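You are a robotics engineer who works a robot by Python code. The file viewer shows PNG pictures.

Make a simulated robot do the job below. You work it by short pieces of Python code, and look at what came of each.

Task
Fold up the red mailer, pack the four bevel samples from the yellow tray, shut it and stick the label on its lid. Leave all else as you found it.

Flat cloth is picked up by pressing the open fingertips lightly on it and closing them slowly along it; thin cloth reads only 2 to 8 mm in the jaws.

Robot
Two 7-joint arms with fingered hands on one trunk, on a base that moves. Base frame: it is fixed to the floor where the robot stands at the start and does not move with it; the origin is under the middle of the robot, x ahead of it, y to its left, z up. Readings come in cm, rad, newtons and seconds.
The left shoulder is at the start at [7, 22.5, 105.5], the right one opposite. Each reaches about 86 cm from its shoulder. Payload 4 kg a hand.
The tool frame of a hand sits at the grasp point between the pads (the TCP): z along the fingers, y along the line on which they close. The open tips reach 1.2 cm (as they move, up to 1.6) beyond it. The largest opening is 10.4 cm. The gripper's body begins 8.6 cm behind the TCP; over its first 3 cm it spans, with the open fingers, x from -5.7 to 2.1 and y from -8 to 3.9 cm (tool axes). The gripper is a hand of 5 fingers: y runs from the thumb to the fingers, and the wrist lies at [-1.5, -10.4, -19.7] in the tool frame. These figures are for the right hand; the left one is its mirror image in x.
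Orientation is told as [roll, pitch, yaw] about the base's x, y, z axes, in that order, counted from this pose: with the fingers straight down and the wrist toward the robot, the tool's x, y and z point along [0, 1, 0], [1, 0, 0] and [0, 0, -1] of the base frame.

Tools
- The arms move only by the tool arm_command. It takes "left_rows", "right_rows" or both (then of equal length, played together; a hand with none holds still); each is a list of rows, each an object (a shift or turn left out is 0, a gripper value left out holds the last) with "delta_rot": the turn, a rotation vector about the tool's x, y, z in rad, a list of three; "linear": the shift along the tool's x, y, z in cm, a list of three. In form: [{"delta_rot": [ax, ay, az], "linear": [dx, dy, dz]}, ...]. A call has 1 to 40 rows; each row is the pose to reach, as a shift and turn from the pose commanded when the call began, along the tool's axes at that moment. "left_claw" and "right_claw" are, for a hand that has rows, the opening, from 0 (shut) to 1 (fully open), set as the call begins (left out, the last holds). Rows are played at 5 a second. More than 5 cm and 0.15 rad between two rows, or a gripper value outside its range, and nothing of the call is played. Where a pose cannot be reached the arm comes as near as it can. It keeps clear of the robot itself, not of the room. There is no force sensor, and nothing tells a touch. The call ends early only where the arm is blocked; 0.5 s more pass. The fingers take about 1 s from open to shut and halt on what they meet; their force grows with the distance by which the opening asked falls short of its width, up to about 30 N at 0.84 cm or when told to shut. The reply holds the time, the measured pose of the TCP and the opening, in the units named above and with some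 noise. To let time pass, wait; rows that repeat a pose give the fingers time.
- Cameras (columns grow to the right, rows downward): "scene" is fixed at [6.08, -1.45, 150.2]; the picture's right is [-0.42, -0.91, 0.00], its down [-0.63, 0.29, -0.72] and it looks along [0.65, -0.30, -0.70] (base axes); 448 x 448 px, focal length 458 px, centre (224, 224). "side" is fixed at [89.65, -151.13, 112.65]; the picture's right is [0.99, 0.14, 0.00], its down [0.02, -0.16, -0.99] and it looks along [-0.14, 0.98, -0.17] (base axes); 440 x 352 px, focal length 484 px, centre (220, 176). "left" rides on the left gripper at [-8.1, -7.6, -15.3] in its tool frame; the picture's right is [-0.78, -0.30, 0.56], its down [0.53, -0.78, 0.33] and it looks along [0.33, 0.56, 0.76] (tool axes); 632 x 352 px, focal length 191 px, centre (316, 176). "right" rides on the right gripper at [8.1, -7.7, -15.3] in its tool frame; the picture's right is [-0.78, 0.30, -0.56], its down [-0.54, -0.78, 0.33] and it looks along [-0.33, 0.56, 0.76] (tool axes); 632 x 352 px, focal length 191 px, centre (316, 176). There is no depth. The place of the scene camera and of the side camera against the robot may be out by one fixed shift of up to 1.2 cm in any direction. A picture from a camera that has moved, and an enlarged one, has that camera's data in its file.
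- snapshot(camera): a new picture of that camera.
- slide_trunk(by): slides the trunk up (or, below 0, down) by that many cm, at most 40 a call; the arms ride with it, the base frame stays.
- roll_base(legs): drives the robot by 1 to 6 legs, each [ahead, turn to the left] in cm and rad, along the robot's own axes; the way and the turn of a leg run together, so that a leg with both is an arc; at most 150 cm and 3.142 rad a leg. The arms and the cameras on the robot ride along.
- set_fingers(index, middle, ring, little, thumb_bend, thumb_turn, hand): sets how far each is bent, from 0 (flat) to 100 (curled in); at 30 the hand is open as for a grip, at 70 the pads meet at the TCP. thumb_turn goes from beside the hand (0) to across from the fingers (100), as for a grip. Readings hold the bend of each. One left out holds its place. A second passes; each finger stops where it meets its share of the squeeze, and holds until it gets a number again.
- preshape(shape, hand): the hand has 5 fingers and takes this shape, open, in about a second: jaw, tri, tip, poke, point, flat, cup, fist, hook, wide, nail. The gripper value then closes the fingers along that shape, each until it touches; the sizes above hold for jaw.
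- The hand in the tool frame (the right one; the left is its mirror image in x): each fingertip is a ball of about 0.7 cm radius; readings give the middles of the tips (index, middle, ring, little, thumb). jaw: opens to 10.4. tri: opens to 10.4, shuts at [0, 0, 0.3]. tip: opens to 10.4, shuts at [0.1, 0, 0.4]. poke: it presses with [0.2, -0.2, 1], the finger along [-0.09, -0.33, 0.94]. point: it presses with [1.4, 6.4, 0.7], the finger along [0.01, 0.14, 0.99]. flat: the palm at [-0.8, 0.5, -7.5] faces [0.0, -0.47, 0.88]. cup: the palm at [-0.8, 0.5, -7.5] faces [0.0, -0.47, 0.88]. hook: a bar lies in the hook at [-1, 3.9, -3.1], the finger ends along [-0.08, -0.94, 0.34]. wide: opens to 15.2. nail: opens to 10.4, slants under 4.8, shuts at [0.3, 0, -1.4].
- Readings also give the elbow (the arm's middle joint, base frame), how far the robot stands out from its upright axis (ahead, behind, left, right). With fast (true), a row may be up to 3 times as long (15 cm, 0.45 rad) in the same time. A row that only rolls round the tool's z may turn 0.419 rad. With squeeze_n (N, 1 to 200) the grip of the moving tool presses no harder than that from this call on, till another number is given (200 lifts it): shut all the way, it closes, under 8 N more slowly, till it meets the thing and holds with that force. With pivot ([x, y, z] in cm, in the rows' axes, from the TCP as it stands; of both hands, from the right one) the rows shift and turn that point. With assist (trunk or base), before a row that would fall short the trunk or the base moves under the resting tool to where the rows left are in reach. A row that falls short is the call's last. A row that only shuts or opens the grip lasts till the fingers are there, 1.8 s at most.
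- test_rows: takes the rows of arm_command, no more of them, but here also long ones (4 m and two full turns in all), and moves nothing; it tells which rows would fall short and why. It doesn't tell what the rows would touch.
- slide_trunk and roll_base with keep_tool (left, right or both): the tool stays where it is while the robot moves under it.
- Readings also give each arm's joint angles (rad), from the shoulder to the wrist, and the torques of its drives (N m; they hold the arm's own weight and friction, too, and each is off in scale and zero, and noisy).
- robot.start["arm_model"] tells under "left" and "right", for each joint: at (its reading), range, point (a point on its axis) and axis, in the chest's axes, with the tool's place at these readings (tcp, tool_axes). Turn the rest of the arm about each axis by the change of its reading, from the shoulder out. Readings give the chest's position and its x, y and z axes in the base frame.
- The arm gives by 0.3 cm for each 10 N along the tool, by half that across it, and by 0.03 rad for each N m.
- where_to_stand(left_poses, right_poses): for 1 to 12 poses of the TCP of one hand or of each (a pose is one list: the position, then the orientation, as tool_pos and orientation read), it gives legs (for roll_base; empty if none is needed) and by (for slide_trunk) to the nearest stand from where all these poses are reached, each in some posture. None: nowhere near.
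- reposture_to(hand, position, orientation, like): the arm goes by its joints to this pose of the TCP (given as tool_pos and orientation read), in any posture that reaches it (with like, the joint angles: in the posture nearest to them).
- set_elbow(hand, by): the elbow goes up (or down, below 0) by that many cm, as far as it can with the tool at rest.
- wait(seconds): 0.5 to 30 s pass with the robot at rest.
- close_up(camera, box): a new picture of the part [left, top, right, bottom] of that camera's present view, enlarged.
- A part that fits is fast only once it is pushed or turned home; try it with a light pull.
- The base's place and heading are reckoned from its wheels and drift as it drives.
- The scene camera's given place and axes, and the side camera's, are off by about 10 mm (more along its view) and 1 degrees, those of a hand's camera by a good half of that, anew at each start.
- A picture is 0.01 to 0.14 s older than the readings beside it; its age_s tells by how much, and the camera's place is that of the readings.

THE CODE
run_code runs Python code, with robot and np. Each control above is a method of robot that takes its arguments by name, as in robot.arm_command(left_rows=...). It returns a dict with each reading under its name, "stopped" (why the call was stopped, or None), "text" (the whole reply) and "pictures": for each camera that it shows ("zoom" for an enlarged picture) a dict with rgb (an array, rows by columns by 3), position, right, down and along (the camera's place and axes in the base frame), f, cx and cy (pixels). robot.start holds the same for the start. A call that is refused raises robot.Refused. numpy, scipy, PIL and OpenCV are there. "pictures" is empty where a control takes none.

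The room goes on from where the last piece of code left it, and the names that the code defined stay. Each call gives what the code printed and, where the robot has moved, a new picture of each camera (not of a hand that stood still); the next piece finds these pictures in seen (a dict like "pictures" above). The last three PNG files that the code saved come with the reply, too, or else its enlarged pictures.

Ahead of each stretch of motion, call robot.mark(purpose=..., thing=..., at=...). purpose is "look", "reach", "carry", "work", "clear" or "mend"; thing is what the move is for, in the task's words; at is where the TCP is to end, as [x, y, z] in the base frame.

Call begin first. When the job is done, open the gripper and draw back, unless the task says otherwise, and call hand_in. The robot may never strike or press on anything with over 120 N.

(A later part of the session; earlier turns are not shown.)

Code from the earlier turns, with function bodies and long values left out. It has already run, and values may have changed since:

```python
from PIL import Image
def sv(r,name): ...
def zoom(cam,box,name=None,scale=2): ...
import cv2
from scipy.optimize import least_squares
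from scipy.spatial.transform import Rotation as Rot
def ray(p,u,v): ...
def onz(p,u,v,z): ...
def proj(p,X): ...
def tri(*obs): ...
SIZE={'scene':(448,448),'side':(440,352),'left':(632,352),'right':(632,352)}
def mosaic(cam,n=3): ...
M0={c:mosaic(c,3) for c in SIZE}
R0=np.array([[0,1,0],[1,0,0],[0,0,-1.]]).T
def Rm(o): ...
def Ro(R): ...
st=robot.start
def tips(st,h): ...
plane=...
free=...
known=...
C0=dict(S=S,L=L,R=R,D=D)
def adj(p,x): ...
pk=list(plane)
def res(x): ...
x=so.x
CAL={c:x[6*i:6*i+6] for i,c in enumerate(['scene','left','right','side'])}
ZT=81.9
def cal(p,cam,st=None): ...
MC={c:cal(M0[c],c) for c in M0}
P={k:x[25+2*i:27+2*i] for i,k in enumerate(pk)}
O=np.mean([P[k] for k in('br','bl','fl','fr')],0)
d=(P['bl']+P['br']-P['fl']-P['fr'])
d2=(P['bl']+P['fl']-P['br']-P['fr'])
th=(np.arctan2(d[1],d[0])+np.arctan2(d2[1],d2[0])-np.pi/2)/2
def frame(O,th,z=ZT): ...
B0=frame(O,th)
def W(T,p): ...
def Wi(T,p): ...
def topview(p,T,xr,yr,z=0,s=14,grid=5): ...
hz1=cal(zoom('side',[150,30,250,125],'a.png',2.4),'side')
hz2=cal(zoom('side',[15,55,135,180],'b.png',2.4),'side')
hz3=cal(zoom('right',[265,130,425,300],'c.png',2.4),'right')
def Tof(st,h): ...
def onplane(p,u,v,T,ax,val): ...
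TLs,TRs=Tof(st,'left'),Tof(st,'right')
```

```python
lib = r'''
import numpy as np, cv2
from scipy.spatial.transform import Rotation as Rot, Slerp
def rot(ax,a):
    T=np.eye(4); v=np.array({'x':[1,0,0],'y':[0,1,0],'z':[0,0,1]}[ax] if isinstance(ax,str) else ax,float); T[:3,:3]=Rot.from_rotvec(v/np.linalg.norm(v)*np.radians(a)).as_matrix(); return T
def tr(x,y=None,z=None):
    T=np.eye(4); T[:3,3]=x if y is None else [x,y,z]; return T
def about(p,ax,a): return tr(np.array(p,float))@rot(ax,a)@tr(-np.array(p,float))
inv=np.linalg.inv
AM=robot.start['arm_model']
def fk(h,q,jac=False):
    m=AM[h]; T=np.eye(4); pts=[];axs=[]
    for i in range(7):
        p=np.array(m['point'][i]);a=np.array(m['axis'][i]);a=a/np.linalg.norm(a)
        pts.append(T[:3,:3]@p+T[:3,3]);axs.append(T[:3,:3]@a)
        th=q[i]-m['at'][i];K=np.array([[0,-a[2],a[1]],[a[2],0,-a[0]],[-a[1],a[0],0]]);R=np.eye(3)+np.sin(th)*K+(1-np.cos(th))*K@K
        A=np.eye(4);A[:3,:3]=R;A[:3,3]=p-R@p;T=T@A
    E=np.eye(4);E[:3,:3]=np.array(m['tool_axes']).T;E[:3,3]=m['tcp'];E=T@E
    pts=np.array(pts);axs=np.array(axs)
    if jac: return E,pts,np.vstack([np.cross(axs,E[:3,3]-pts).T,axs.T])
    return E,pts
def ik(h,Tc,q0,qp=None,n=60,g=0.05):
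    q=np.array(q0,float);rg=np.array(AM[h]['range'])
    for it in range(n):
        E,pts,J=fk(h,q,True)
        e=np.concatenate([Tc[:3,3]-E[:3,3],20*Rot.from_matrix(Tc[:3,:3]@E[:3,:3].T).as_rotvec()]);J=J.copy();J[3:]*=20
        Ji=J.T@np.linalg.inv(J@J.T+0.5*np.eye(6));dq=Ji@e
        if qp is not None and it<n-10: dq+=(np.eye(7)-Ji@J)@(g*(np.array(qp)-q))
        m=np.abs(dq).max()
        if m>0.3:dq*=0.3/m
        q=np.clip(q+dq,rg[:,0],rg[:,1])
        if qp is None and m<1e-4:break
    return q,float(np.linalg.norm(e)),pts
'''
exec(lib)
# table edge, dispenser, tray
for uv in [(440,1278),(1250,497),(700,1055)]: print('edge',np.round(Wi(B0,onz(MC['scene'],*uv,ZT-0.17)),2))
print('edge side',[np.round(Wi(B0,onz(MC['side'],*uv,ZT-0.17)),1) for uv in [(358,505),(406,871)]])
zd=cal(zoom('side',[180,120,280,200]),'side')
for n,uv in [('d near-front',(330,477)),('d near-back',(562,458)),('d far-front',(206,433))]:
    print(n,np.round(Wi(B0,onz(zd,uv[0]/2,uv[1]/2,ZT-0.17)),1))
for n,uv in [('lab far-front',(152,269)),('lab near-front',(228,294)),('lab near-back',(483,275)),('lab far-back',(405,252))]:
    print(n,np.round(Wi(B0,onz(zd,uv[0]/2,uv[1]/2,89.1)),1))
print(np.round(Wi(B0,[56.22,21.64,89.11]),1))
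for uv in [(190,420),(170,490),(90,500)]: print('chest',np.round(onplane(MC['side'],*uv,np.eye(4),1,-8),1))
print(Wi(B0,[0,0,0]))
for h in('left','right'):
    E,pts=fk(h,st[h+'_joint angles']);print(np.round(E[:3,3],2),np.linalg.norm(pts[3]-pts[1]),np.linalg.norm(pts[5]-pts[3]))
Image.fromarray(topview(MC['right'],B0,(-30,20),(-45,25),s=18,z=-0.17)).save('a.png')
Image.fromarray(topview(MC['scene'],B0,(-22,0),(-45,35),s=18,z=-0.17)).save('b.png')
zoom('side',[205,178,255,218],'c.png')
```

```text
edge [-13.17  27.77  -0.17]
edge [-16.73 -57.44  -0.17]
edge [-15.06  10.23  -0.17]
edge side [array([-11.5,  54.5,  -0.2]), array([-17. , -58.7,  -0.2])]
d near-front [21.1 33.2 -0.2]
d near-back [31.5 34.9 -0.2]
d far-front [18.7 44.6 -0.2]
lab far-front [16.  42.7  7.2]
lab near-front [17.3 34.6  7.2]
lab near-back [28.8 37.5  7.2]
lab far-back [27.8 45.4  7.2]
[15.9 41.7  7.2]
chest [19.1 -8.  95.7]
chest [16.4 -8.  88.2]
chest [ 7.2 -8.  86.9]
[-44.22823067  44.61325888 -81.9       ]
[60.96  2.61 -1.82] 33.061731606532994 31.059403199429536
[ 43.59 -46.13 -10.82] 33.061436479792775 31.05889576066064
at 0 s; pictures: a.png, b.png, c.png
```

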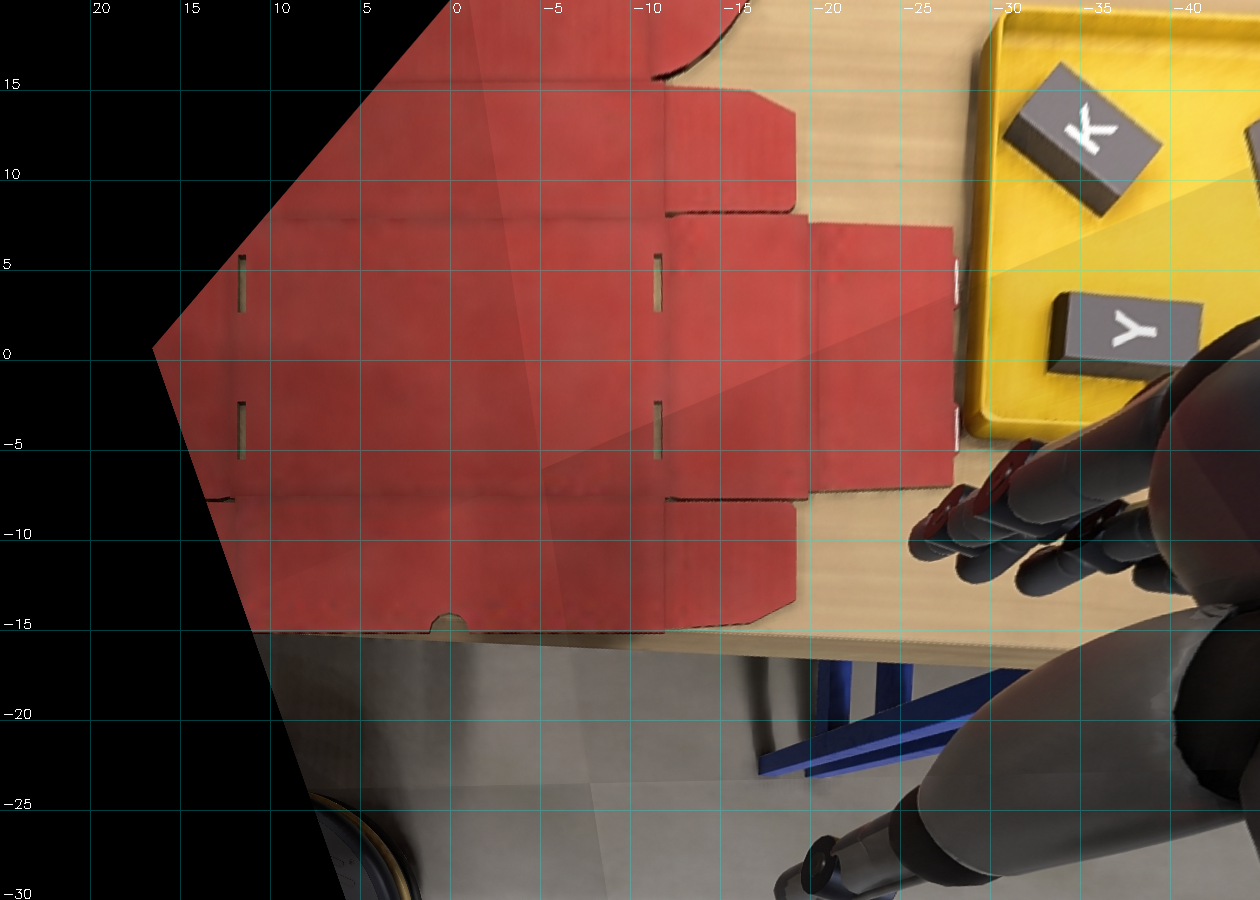

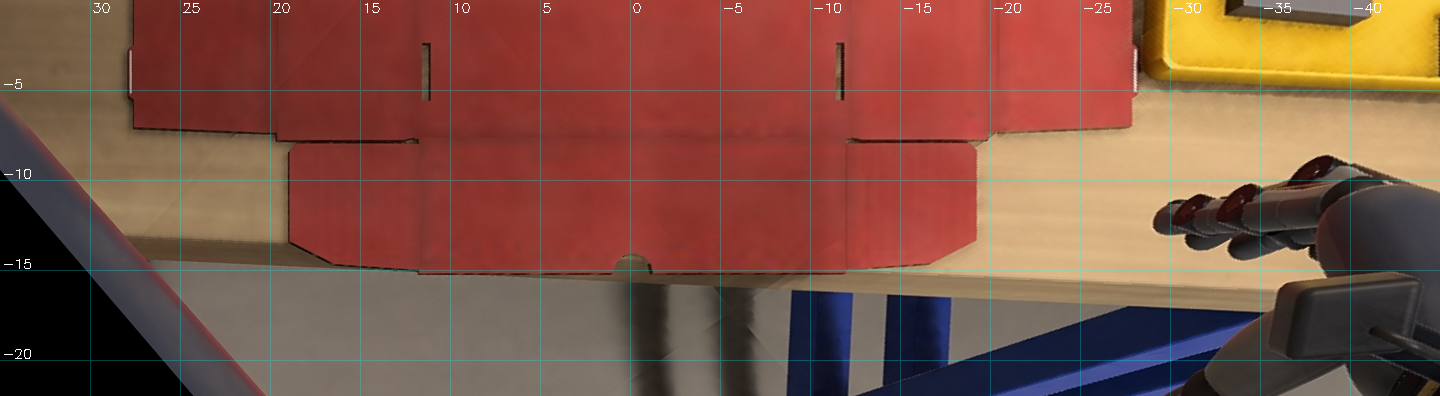

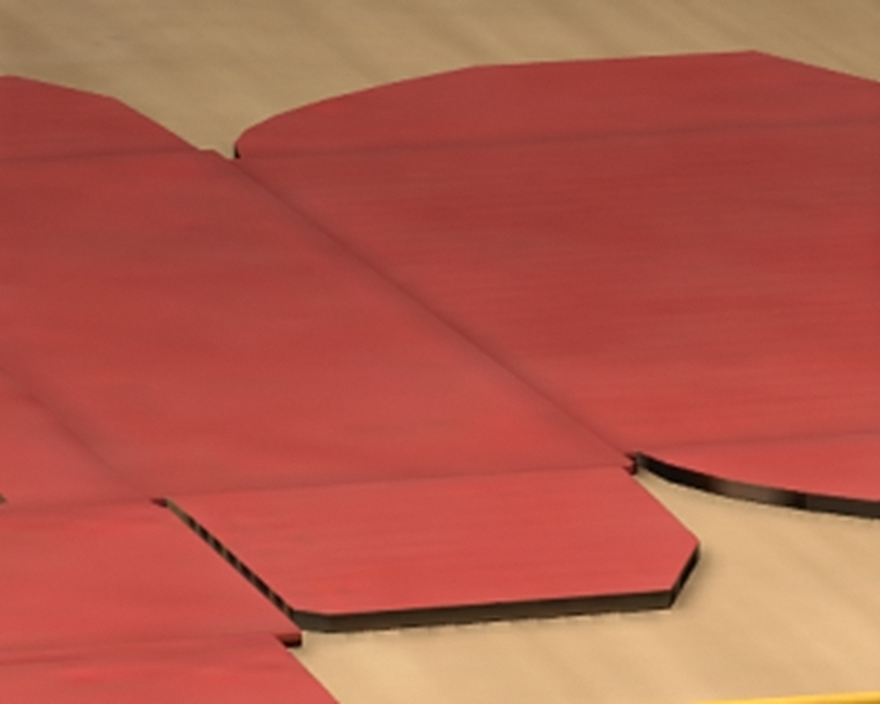

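```python
TH=0.2
ang=th-np.radians(2.39); Oe=W(B0,[-14.33,0,0])
TF=frame(Oe[:2],ang,ZT-TH)   # table frame: origin on the front edge, z=0 on the top
print(np.degrees(ang),Oe)
D0=np.eye(4);D0[:3,:3]=R0
def pose(p,yaw=0,pitch=0,roll=0):
    # yaw about z; pitch>0 tips the fingers forward (wrist goes back); roll about the hand's forward axis
    return tr(np.array(p,float))@rot('z',yaw)@rot('y',-pitch)@rot('x',roll)@D0
tests={'right':[pose([2.2,-2,1.2]),pose([2,-2,1.7],0,15),pose([2.2,-2,1.2],35,0),pose([-10,-12,-6],80,40),pose([3,-12,3],90),pose([3,-18,14],90),pose([27,-48,2],20),pose([25,-35,2],50),pose([14,-49,2],0),pose([12,-10,28],60,60)],
 'left':[pose([19,14,-3],-100,35),pose([12,14,2],-100,35),pose([4,0,1.2],-90),pose([3,12,3],-90),pose([3,18,14],-90),pose([30,40,7],12,80),pose([-2,24,-5],-40,40),pose([5,0,9],-10,70)]}
qn={'right':[0.3,0.7,0.3,1.7,0.5,-0.8,0],'left':[0.3,0.7,-0.3,1.7,-0.5,-0.8,0]}
for d,hh in [(-40,0),(-40,10),(-40,18)]:
    C=tr(d,0,105.5+hh-81.7); print('stand',d,hh)
    for h in tests:
        for T in tests[h]:
            q,e,pts=ik(h,inv(C)@T,qn[h],qn[h],n=100)
            print(h[0],np.round(T[:3,3]),np.round(q,2),round(e,2),'elbow',np.round(W(C,pts[3])))
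```

```text
21.430651660172657 [ 45.36950713 -28.73769107  81.9       ]
stand -40 0
r [ 2. -2.  1.] [ 0.27 -0.33 -0.57  2.25 -0.53 -2.01  0.22] 0.65 elbow [-23. -11.  -5.]
r [ 2. -2.  2.] [ 0.19 -0.16 -0.75  2.36 -0.59 -1.82  0.38] 0.0 elbow [-25. -16.  -8.]
r [ 2. -2.  1.] [ 0.54  0.14 -0.61  2.27  0.42 -1.93  0.31] 0.0 elbow [-15. -26.  -4.]
r [-10. -12.  -6.] [-0.37  0.38  0.17  2.24  1.7  -1.37 -1.2 ] 0.0 elbow [-42. -35.  -5.]
r [  3. -12.   3.] [ 0.68  0.5  -0.39  2.02  1.4  -1.82 -0.56] 0.0 elbow [-13. -38.   2.]
r [  3. -18.  14.] [ 0.92  0.57 -0.25  1.95  1.66 -2.01 -0.45] 0.0 elbow [ -9. -40.   8.]
r [ 27. -48.   2.] [ 1.01  0.6   0.01  0.91  0.75 -1.49 -0.67] 0.0 elbow [ -9. -41.  11.]
r [ 25. -35.   2.] [ 0.96  0.5  -0.08  1.1   0.95 -1.69 -0.88] 0.0 elbow [ -8. -38.   9.]
r [ 14. -49.   2.] [ 0.41  0.88  0.15  1.66  0.89 -1.51 -0.03] 0.0 elbow [-23. -48.   6.]
r [ 12. -10.  28.] [ 0.69  0.39 -0.    2.06  1.44 -1.09 -0.29] 0.0 elbow [-12. -35.   2.]
l [19. 14. -3.] [ 0.9   0.09  0.25  0.82  1.15 -2.01 -1.56] 0.16 elbow [-6. 26.  5.]
l [12. 14.  2.] [ 0.68  0.18  0.11  1.35  1.5  -2.01 -1.18] 0.02 elbow [-11.  28.  -0.]
l [4. 0. 1.] [ 0.7   0.16 -0.53  1.9   1.08 -1.83 -0.5 ] 0.0 elbow [-11.  27.  -0.]
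l [ 3. 12.  3.] [ 0.67  0.47 -0.36  2.02  1.38 -1.85 -0.56] 0.0 elbow [-13.  37.   2.]
l [ 3. 18. 14.] [ 0.92  0.57 -0.26  1.95  1.66 -2.01 -0.45] 0.0 elbow [-9. 40.  8.]
l [30. 40.  7.] [ 0.34  0.19  0.23  1.46 -0.11  0.21  0.23] 0.0 elbow [-20.  29.  -6.]
l [-2. 24. -5.] [-0.92  1.17  0.26  2.28  0.08  0.15  0.79] 0.0 elbow [-42.  53.  15.]
l [5. 0. 9.] [-0.44 -0.29 -0.55  2.3  -0.67 -0.13  0.15] 0.0 elbow [-45.  12.  -5.]
stand -40 10
r [ 2. -2.  1.] [ 0.11 -0.1  -0.64  2.16 -0.39 -1.75  0.46] 0.0 elbow [-28. -18.   1.]
r [ 2. -2.  2.] [-0.12 -0.12 -0.68  2.24 -0.63 -1.39  0.44] 0.0 elbow [-35. -17.   1.]
r [ 2. -2.  1.] [ 0.26  0.18 -0.62  2.18  0.25 -1.63  0.16] 0.0 elbow [-23. -27.   3.]
r [-10. -12.  -6.] [-0.39  0.27  0.13  1.96  1.64 -1.42 -1.51] 0.0 elbow [-43. -32.   4.]
r [  3. -12.   3.] [ 0.46  0.51 -0.43  1.96  1.25 -1.66 -0.77] 0.0 elbow [-18. -38.   9.]
r [  3. -18.  14.] [ 0.64  0.61 -0.27  2.    1.51 -1.86 -0.65] 0.0 elbow [-15. -41.  13.]
r [ 27. -48.   2.] [ 0.88  0.56  0.05  0.81  0.76 -1.3  -0.78] 0.0 elbow [-10. -40.  18.]
r [ 25. -35.   2.] [ 0.82  0.46 -0.06  1.01  0.93 -1.52 -1.01] 0.0 elbow [-10. -37.  15.]
r [ 14. -49.   2.] [ 0.24  0.78  0.16  1.59  0.82 -1.3  -0.1 ] 0.0 elbow [-26. -46.  12.]
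r [ 12. -10.  28.] [ 0.41  0.32  0.04  2.06  1.51 -1.05 -0.59] 0.0 elbow [-19. -33.   6.]
l [19. 14. -3.] [ 0.99  0.1   0.47  0.33  0.78 -1.87 -1.98] 0.0 elbow [-5. 27. 17.]
l [12. 14.  2.] [ 0.59  0.13  0.16  1.18  1.33 -1.99 -1.48] 0.0 elbow [-13.  27.   8.]
l [4. 0. 1.] [ 0.52  0.2  -0.58  1.82  0.98 -1.64 -0.69] 0.0 elbow [-15.  28.   6.]
l [ 3. 12.  3.] [ 0.45  0.49 -0.41  1.96  1.23 -1.68 -0.78] 0.0 elbow [-18.  37.   8.]
l [ 3. 18. 14.] [ 0.64  0.59 -0.24  2.    1.49 -1.89 -0.65] 0.0 elbow [-15.  40.  13.]
l [30. 40.  7.] [ 0.33  0.17  0.22  1.16 -0.02  0.53  0.12] 0.0 elbow [-21.  29.   4.]
l [-2. 24. -5.] [-0.6   1.03 -0.18  2.    0.06  0.29  0.61] 0.0 elbow [-41.  51.  18.]
l [5. 0. 9.] [-0.51 -0.29 -0.4   2.05 -0.31  0.23 -0.12] 0.0 elbow [-47.  12.   5.]
stand -40 18
r [ 2. -2.  1.] [-0.05 -0.1  -0.58  2.02 -0.43 -1.46  0.47] 0.0 elbow [-33. -18.   9.]
r [ 2. -2.  2.] [-0.27 -0.14 -0.57  2.06 -0.67 -1.07  0.48] 0.0 elbow [-40. -17.  10.]
r [ 2. -2.  1.] [ 0.1   0.18 -0.6   2.04  0.18 -1.37  0.07] 0.0 elbow [-28. -27.   9.]
r [-10. -12.  -6.] [-0.34  0.18  0.13  1.68  1.58 -1.47 -1.76] 0.0 elbow [-42. -29.  11.]
r [  3. -12.   3.] [ 0.34  0.49 -0.46  1.84  1.15 -1.52 -0.94] 0.0 elbow [-22. -37.  15.]
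r [  3. -18.  14.] [ 0.46  0.62 -0.29  1.97  1.38 -1.73 -0.82] 0.0 elbow [-19. -41.  18.]
r [ 27. -48.   2.] [ 0.87  0.5   0.11  0.58  0.73 -1.12 -0.95] 0.0 elbow [-10. -38.  25.]
r [ 25. -35.   2.] [ 0.77  0.4  -0.01  0.83  0.89 -1.37 -1.17] 0.0 elbow [-10. -35.  21.]
r [ 14. -49.   2.] [ 0.18  0.7   0.14  1.47  0.78 -1.12 -0.19] 0.0 elbow [-27. -44.  18.]
r [ 12. -10.  28.] [ 0.24  0.21  0.09  1.99  1.56 -1.09 -0.87] 0.0 elbow [-23. -30.  11.]
l [19. 14. -3.] [ 0.99  0.16  0.09  0.07  1.12 -1.7  -2.17] 3.22 elbow [-7. 28. 22.]
l [12. 14.  2.] [ 0.59  0.1   0.22  0.92  1.17 -1.94 -1.75] 0.0 elbow [-13.  26.  16.]
l [4. 0. 1.] [ 0.41  0.2  -0.61  1.69  0.91 -1.48 -0.85] 0.0 elbow [-19.  28.  13.]
l [ 3. 12.  3.] [ 0.33  0.47 -0.44  1.84  1.13 -1.54 -0.95] 0.0 elbow [-22.  37.  14.]
l [ 3. 18. 14.] [ 0.45  0.6  -0.27  1.97  1.36 -1.76 -0.82] 0.0 elbow [-19.  41.  18.]
l [30. 40.  7.] [0.41 0.19 0.18 0.76 0.02 0.84 0.09] 0.0 elbow [-18.  29.  13.]
l [-2. 24. -5.] [-0.43  0.9  -0.38  1.73 -0.01  0.43  0.55] 0.0 elbow [-40.  48.  22.]
l [5. 0. 9.] [-0.47 -0.25 -0.33  1.79 -0.18  0.46 -0.19] 0.0 elbow [-46.  14.  13.]
at 0 s; pictures: none, as the robot has not moved
```

```python
tgt=W(TF,[-40,0,0])[:2]; a1=np.arctan2(tgt[1],tgt[0]); dd=np.linalg.norm(tgt)
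hend=np.array([tgt[0],tgt[1],0])+Rot.from_euler('z',ang).apply([43.7,-46.1,106.7])
robot.mark(purpose='reach',thing='red mailer',at=[float(v) for v in hend])
r=robot.roll_base(legs=[[0,float(a1)],[float(dd),0],[0,float(ang-a1)]])
print(r['text'])
if not r['stopped']:
    r=robot.slide_trunk(by=12); print(r['text'])
st=r
```

```text
time_s: 10.4
left_tool_pos: [65.47, -16.92, 103.66]
left_orientation: [0.0, 0.0, 0.398]
left_opening: 10.35
left_shape: jaw
left_bend: [30.0, 30.0, 30.0, 30.0, 30.0, 97.0]
left_fingertips: [[-0.64, 5.77, 0.23], [1.13, 5.91, 0.45], [2.77, 6.01, -0.01], [4.38, 5.71, -1.92], [0.04, -5.88, 0.22]]
left_joint angles: [1.379, 0.033, -0.649, 1.45, 0.487, -2.011, 0.719]
left_joint torques: [17.9, -0.73, 3.75, 2.59, -0.46, 0.61, -0.06]
left_elbow: [38.17, -6.82, 100.94]
right_tool_pos: [68.35, -68.62, 94.62]
right_orientation: [0.001, 0.001, 0.398]
right_opening: 10.34
right_shape: jaw
right_bend: [30.0, 30.0, 30.0, 30.0, 30.0, 97.0]
right_fingertips: [[0.58, 5.88, 0.28], [-1.11, 5.82, 0.43], [-2.74, 5.94, -0.03], [-4.32, 5.66, -1.93], [0.04, -5.91, 0.21]]
right_joint angles: [-0.173, 1.33, 0.661, 2.021, 1.349, -1.491, 0.297]
right_joint torques: [6.83, 14.31, 6.77, 1.54, -0.06, 0.69, -0.07]
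right_elbow: [38.36, -90.33, 98.74]
trunk travel left (down, up): [-55.0, 39.0]
robot x, y, heading: [10.2, -42.91, 0.401]
stands out: [68.6, 27.0, 30.8, 61.6]
chest position: [10.21, -42.89, 105.43]
chest axes: [[0.9219, 0.3875, -0.0001], [-0.3875, 0.9219, 0.0005], [0.0002, -0.0004, 1.0]]
time_s: 12.4
left_tool_pos: [65.56, -16.9, 115.47]
left_orientation: [0.0, 0.002, 0.398]
left_opening: 10.35
left_shape: jaw
left_bend: [30.0, 30.0, 30.0, 30.0, 30.0, 97.0]
left_fingertips: [[-0.64, 5.77, 0.23], [1.13, 5.91, 0.45], [2.77, 6.01, -0.01], [4.38, 5.71, -1.92], [0.04, -5.88, 0.22]]
left_joint angles: [1.384, 0.033, -0.651, 1.447, 0.492, -2.011, 0.721]
left_joint torques: [18.02, -0.9, 4.12, 2.44, -0.38, 0.56, -0.05]
left_elbow: [38.21, -7.12, 112.63]
right_tool_pos: [68.39, -68.47, 106.71]
right_orientation: [-0.001, 0.003, 0.398]
right_opening: 10.34
right_shape: jaw
right_bend: [30.0, 30.0, 30.0, 30.0, 30.0, 97.0]
right_fingertips: [[0.58, 5.88, 0.28], [-1.11, 5.82, 0.43], [-2.74, 5.94, -0.03], [-4.32, 5.66, -1.93], [0.04, -5.91, 0.21]]
right_joint angles: [-0.178, 1.337, 0.665, 2.021, 1.354, -1.489, 0.3]
right_joint torques: [7.59, 15.27, 6.82, 1.12, 0.09, 0.7, -0.01]
right_elbow: [38.26, -90.51, 110.88]
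trunk travel left (down, up): [-67.0, 27.0]
robot x, y, heading: [10.2, -42.91, 0.399]
stands out: [68.7, 27.0, 30.8, 61.7]
chest position: [10.2, -42.89, 117.36]
chest axes: [[0.9222, 0.3867, -0.0006], [-0.3867, 0.9222, 0.0002], [0.0007, 0.0, 1.0]]
at 12 s; pictures: scene, right, left, side
```

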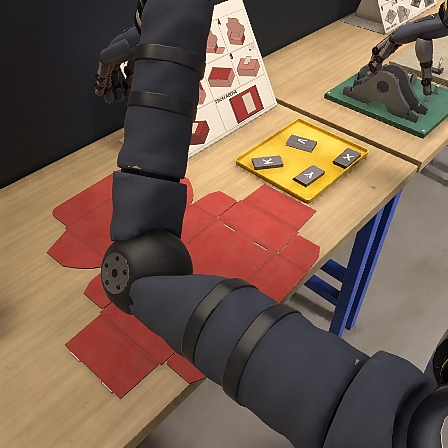

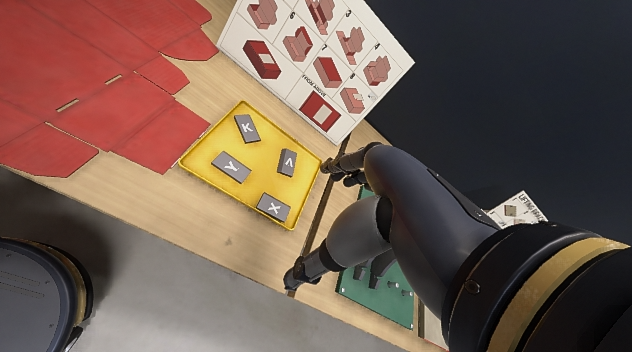

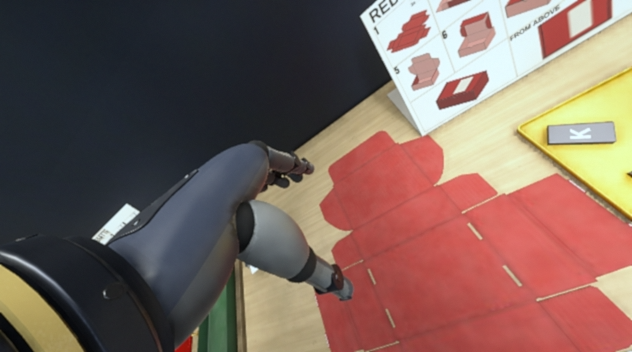

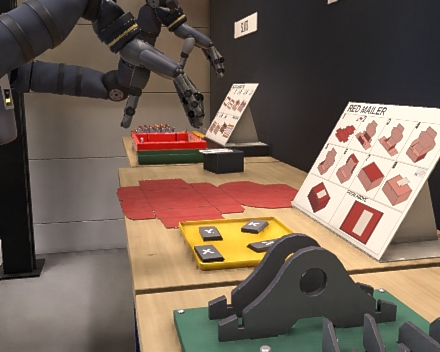

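```python
st1=st
M1={c:mosaic(c,3) for c in SIZE}
Image.fromarray(M1['left']['rgb']).save('a.png')
Image.fromarray(M1['right']['rgb']).save('b.png')
im=np.zeros((700,1400,3),np.uint8); im[:450,:700]=M1['side']['rgb'][:450,200:900]; im[:400,700:1100]=M1['scene']['rgb'][:400,200:600]; im[:400,1100:1400]=M1['scene']['rgb'][:400,1044:1344]
Image.fromarray(im[:450]).save('c.png')
for c in M1: print(c,M1[c]['position'])
for h in('left','right'):
    print(h,np.round(proj(MC['side'],tips(st,h)))-[200,0],np.round(proj(MC['scene'],tips(st,h))))
```

```text
scene [  6.08  -1.45 150.2 ]
side [  89.65 -151.13  112.65]
left [ 61.7  -27.31 130.89]
right [ 58.22 -64.2  121.94]
left [[475. 228.]
 [471. 230.]
 [468. 226.]
 [461. 205.]
 [349. 226.]] [[365. 268.]
 [337. 284.]
 [308. 288.]
 [277. 266.]
 [512. 353.]]
right [[402. 363.]
 [407. 368.]
 [415. 362.]
 [417. 329.]
 [201. 365.]] [[1092.  213.]
 [1105.  207.]
 [1116.  192.]
 [1137.  159.]
 [1261.  264.]]
at 12 s; pictures: a.png, b.png, c.png
```

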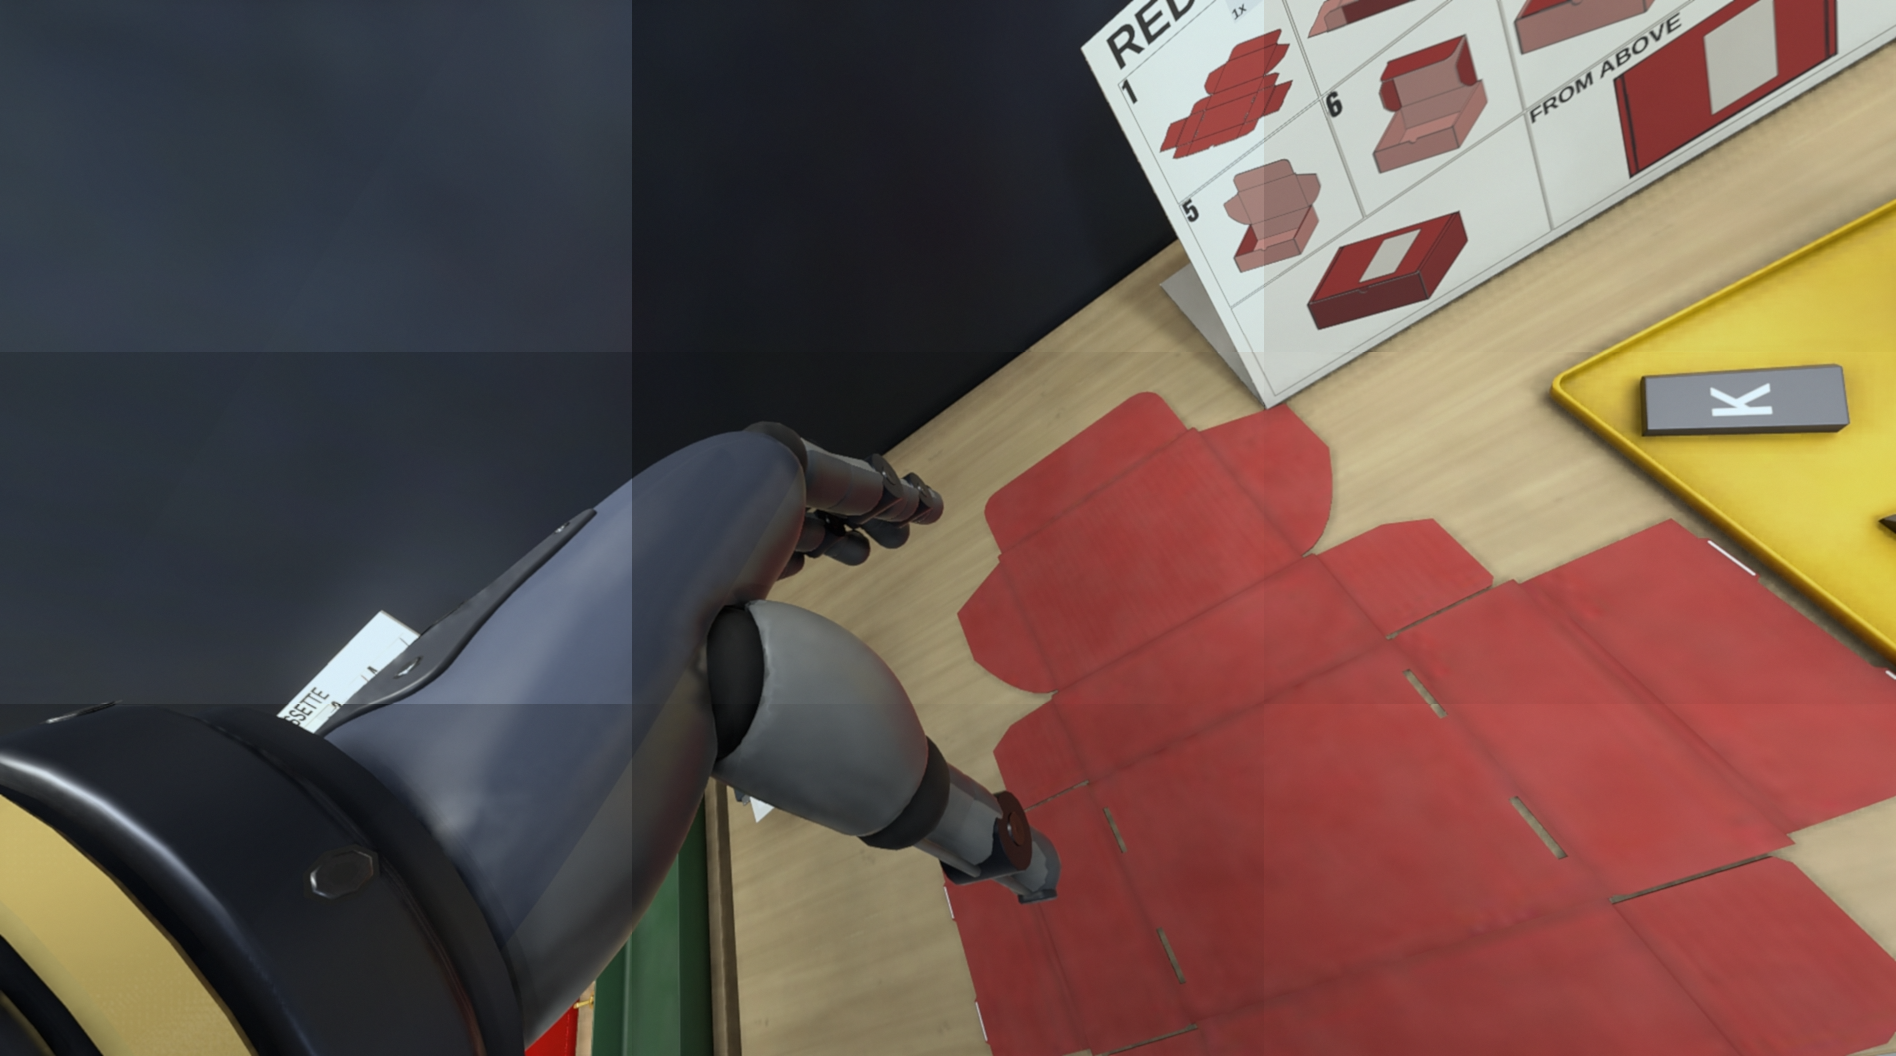

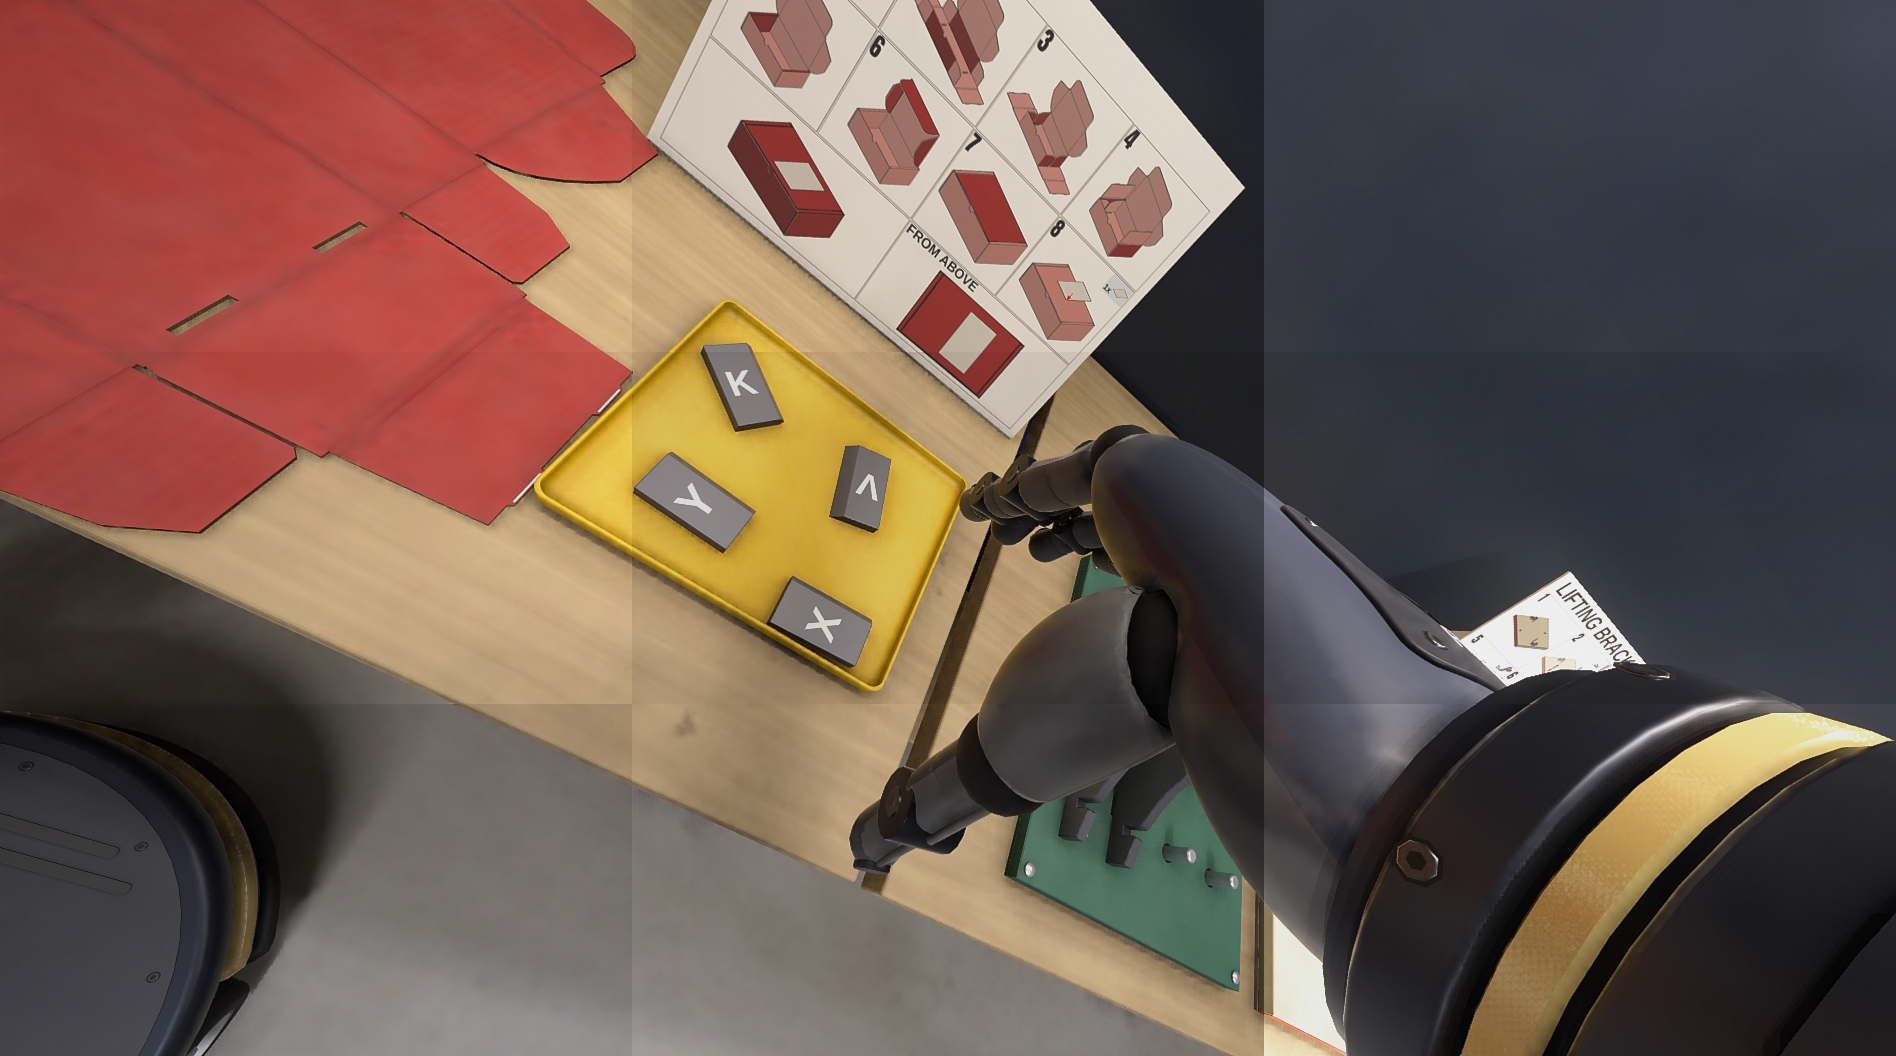

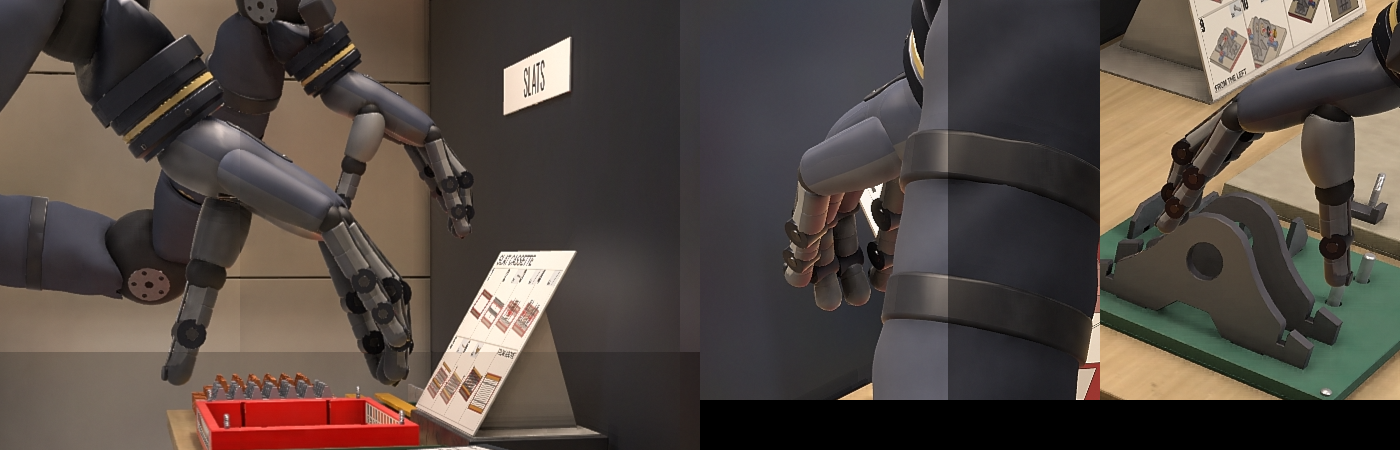

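```python
ob1={'br':dict(L1=(1388,637),R1=(401,214)),'bl':dict(L1=(1087,782)),'fl':dict(L1=(1195,1028)),'fr':dict(L1=(1612,900),R1=(135,367)),'ebr':dict(L1=(1433,520),R1=(569,245)),
'slf':dict(L1=(1171,955)),'slb':dict(L1=(1115,830)),'srb':dict(L1=(1425,693),R1=(341,237)),'srf':dict(L1=(1539,827),R1=(202,314)),'rib':dict(L1=(1671,519),R1=(631,372)),
'dr':dict(L1=(1329,448),R1=(622,180)),'ll':dict(L1=(997,557)),'lr':dict(L1=(1194,429),R1=(604,82)),'rif':dict(R1=(488,524)),'efr':dict(R1=(202,531))}
of1={'cardL':dict(L1=(1267,407)),'cardTL':dict(L1=(1081,47)),'lab':dict(L1=(757,821)),'cardR':dict(R1=(1011,437)),'bolt':dict(R1=(1029,869))}
plane['rib'].pop('R',None)
TL1,TR1=tips(st1,'left'),tips(st1,'right')
kn1=[(TR1[4],dict(D=(378,370),S=(1282,274))),(TR1[0],dict(S=(1112,219))),(TL1[2],dict(S=(327,295))),(TL1[1],dict(S=(356,291))),(TL1[3],dict(S=(297,274))),(TL1[1],dict(D=(660,229)))]
def adjl(p,x):  # correction in the camera's own axes
    A=np.array([p['right'],p['down'],p['along']]).T
    return adj(p,np.concatenate([A@x[:3],A@x[3:]]))
def movecam(p,T):
    q=dict(p);q['position']=W(T,p['position'])
    for k in('right','down','along'):q[k]=T[:3,:3]@np.array(p[k])
    return q
def odo(v): return tr(10+v[0],-43+v[1],0)@rot('z',np.degrees(v[2]))@tr(-10,43,0)  # new odometry -> room
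def res2(x):
    C={c:adjl(C0[c],x[6*i:6*i+6]) for i,c in enumerate('SLRD')}; r=[]
    G=odo(x[-15:-12])
    C['L1']=movecam(adj(adjl(M1['left'],x[6:12]),x[-12:-6]),G);C['R1']=movecam(adj(adjl(M1['right'],x[12:18]),x[-6:]),G)
    r+=list(x[-12:]/([0.07]*3+[0.002]*3+[0.07]*3+[0.002]*3))
    for i,c in enumerate('SLRD'):
        s=1 if c in 'SD' else 0.5
        r+=list(x[6*i:6*i+3]/(0.9*s))+list(x[6*i+3:6*i+6]/(0.012*s))
    for i,k in enumerate(pk):
        X=[*x[25+2*i:27+2*i],x[24]]
        for c,uv in {**plane[k],**ob1.get(k,{})}.items(): r+=list((proj(C[c],X)-uv)/1.5)
    o=25+2*len(pk)
    for i,k in enumerate(fk_):
        for c,uv in {**free[k],**of1.get(k,{})}.items(): r+=list((proj(C[c],x[o+3*i:o+3*i+3])-uv)/2.5)
    for X,ob in known:
        for c,uv in ob.items(): r+=list((proj(C[c],X)-uv)/(3 if c in 'SD' else 6))
    for X,ob in kn1:
        for c,uv in ob.items(): r+=list((proj(C[c],W(G,X))-uv)/3)
    return np.array(r)
fk_=list(free)
x2=np.concatenate([np.zeros(24),x[24:],np.zeros(15)])
so=least_squares(res2,x2,loss='soft_l1');x2=so.x
cov=np.linalg.inv(so.jac.T@so.jac);sd=np.sqrt(np.diag(cov))
print(np.round(x2[:24].reshape(4,6),3),x2[24],sd[24],x2[-15:].round(3),sd[-15:-12]);print(np.round(res2(x2),1))
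G=odo(x2[-15:-12]);Gi=inv(G)
CAL={c:x2[6*i:6*i+6] for i,c in enumerate(['scene','left','right','side'])}
def cal(p,cam):
    q=adjl(p,CAL[cam])
    return movecam(q,Gi) if cam in('scene','side') else q
ZT=x2[24]
P={k:W(Gi,[*x2[25+2*i:27+2*i],0])[:2] for i,k in enumerate(pk)}
O=np.mean([P[k] for k in('br','bl','fl','fr')],0)
d2=(P['bl']+P['fl']+P['lib']+P['lif']-P['br']-P['fr']-P['rif']-P['rib']); th=np.arctan2(d2[1],d2[0])-np.pi/2
B0=frame(O,th,ZT);print(O,np.degrees(th))
for k in P: print(k,np.round(Wi(B0,[*P[k],ZT])[:2],2))
MC={c:cal(M0[c],c) for c in('scene','side')}; MC1={c:cal(M1[c],c) for c in M1}
e1,e2=[onz(MC['scene'],*uv,ZT-TH) for uv in [(440,1278),(1250,497)]];print(Wi(B0,e1),Wi(B0,e2))
Image.fromarray(topview(MC1['left'],B0,(-22,45),(-45,45),s=14)).save('a.png')
Image.fromarray(topview(MC1['right'],B0,(-22,45),(-65,15),s=14)).save('b.png')
```

```text
[[ 0.239  0.603  0.112 -0.006  0.01   0.014]
 [-0.299 -0.31   0.884  0.011  0.006 -0.009]
 [ 0.267 -0.207 -0.157  0.013 -0.003 -0.002]
 [-0.344 -0.318  0.715 -0.02  -0.006 -0.004]] 81.97420431880286 0.1289807685762311 [-1.332e+00 -4.970e-01 -1.000e-03 -1.100e-02 -1.500e-02  4.000e-03
 -1.000e-03  0.000e+00 -1.000e-03 -2.600e-02  1.000e-02 -2.500e-02
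  0.000e+00  1.000e-03  2.000e-03] [0.11307201 0.14652432 0.00224199]
[-0.2 -0.2  0.1 -0.4  0.  -0.5 -0.4  0.1 -0.4  0.   0.4  0.9  0.3  0.7
  0.1 -0.5  0.9  1.2 -0.7 -0.7  2.   1.9  0.9 -1.5  0.6 -0.5 -0.3  2.1
 -0.6 -0.3 -0.4 -0.4  0.8 -1.7 -0.5 -0.4 -1.   0.2  0.  -0.2  0.3  0.2
  0.4  0.7  0.1 -0.6 -0.  -0.2  0.1  0.2 -0.1 -0.2  0.4 -1.1  0.7 -0.5
 -1.  -0.4  0.2 -1.2 -0.5  0.   0.1 -0.  -0.4  0.   0.2  0.7  0.4 -0.6
 -0.4 -0.4  0.1 -0.  -1.2 -0.1 -0.1 -0.9  0.1  0.5 -0.1 -0.   0.3  0.3
  0.1 -0.4 -0.4  0.3 -0.3 -0.8  0.   0.4  0.1 -0.2  0.3 -1.1  0.2  0.4
 -0.1 -0.1  0.1  0.1  0.3  0.1 -0.   1.4 -0.8  0.   0.4  0.5  0.   0.8
  0.3  0.4 -0.3  0.1  0.2 -0.1 -0.1  0.2  0.   0.8 -0.4  0.1  0.7  0.2
  1.1  0.4  0.2  0.2 -0.4  0.4 -0.   1.  -0.2  0.3 -6.   0.5 -1.1 -0.
  1.   0.6  0.2  0.3 -0.1 -0.   0.2 -0.1  0.5  1.  -0.4 -0.5  0.5 -1.4
  0.1 -0.4 -1.2  0.4 -0.2 -0.3  0.   0.6  0.7 -0.2 -0.5 -0.1  1.  -0.2
  0.  -0.7 -0.3 -0.8  0.3 -0.8  0.1 -0.4  2.4  0.3 -0.6  0.5 -0.   0.6
 -0.3 -0.3  0.3 -0.4  0.5  0.5 -0.2 -1.7 -0.1  0.  -0.3  0.5 -0.  -0.1
  0.1  0.  -0.   0.1 -0.2 -0.1  0.5 -0.2  0.1  0.  -0.3 -0.1 -0.1 -0.3
 -0.1  0.1 -0.1 -0.1  0.  -0.   0.6 -0.  -0.   0.4  0.7 -0.8 -0.1  0.3
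 -0.8 -0.3 -0.1 -0.1  0.1 -0.   0.3 -1.5  0.1  0.5 -0.3  0.2  0.1  0.4
 -0.6 -1.   0.2 -0.7  0.   0.3  0.   0.2 -0.   0.4 -0.   0.1 -0.7  0.4]
[ 59.70927567 -22.36736001] 23.93175828966574
br [  7.84 -11.96]
bl [ 7.88 11.98]
fl [-7.85 11.91]
fr [ -7.88 -11.93]
lib [ 7.07 27.6 ]
ebl [13.39 19.  ]
ebr [ 13.39 -19.02]
rif [ -7.04 -27.63]
lif [-7.1  27.59]
slf [-4.12 11.47]
slb [ 4.01 11.47]
srb [  4.03 -11.49]
srf [ -4.06 -11.47]
rib [  7.08 -27.62]
dr [ 21.84 -17.62]
ll [30.18 10.97]
lr [ 30.13 -11.  ]
efr [-13.35 -19.09]
[-13.14630121  27.76125004  -0.2       ] [-16.73548669 -57.4738874   -0.2       ]
at 12 s; pictures: a.png, b.png
```

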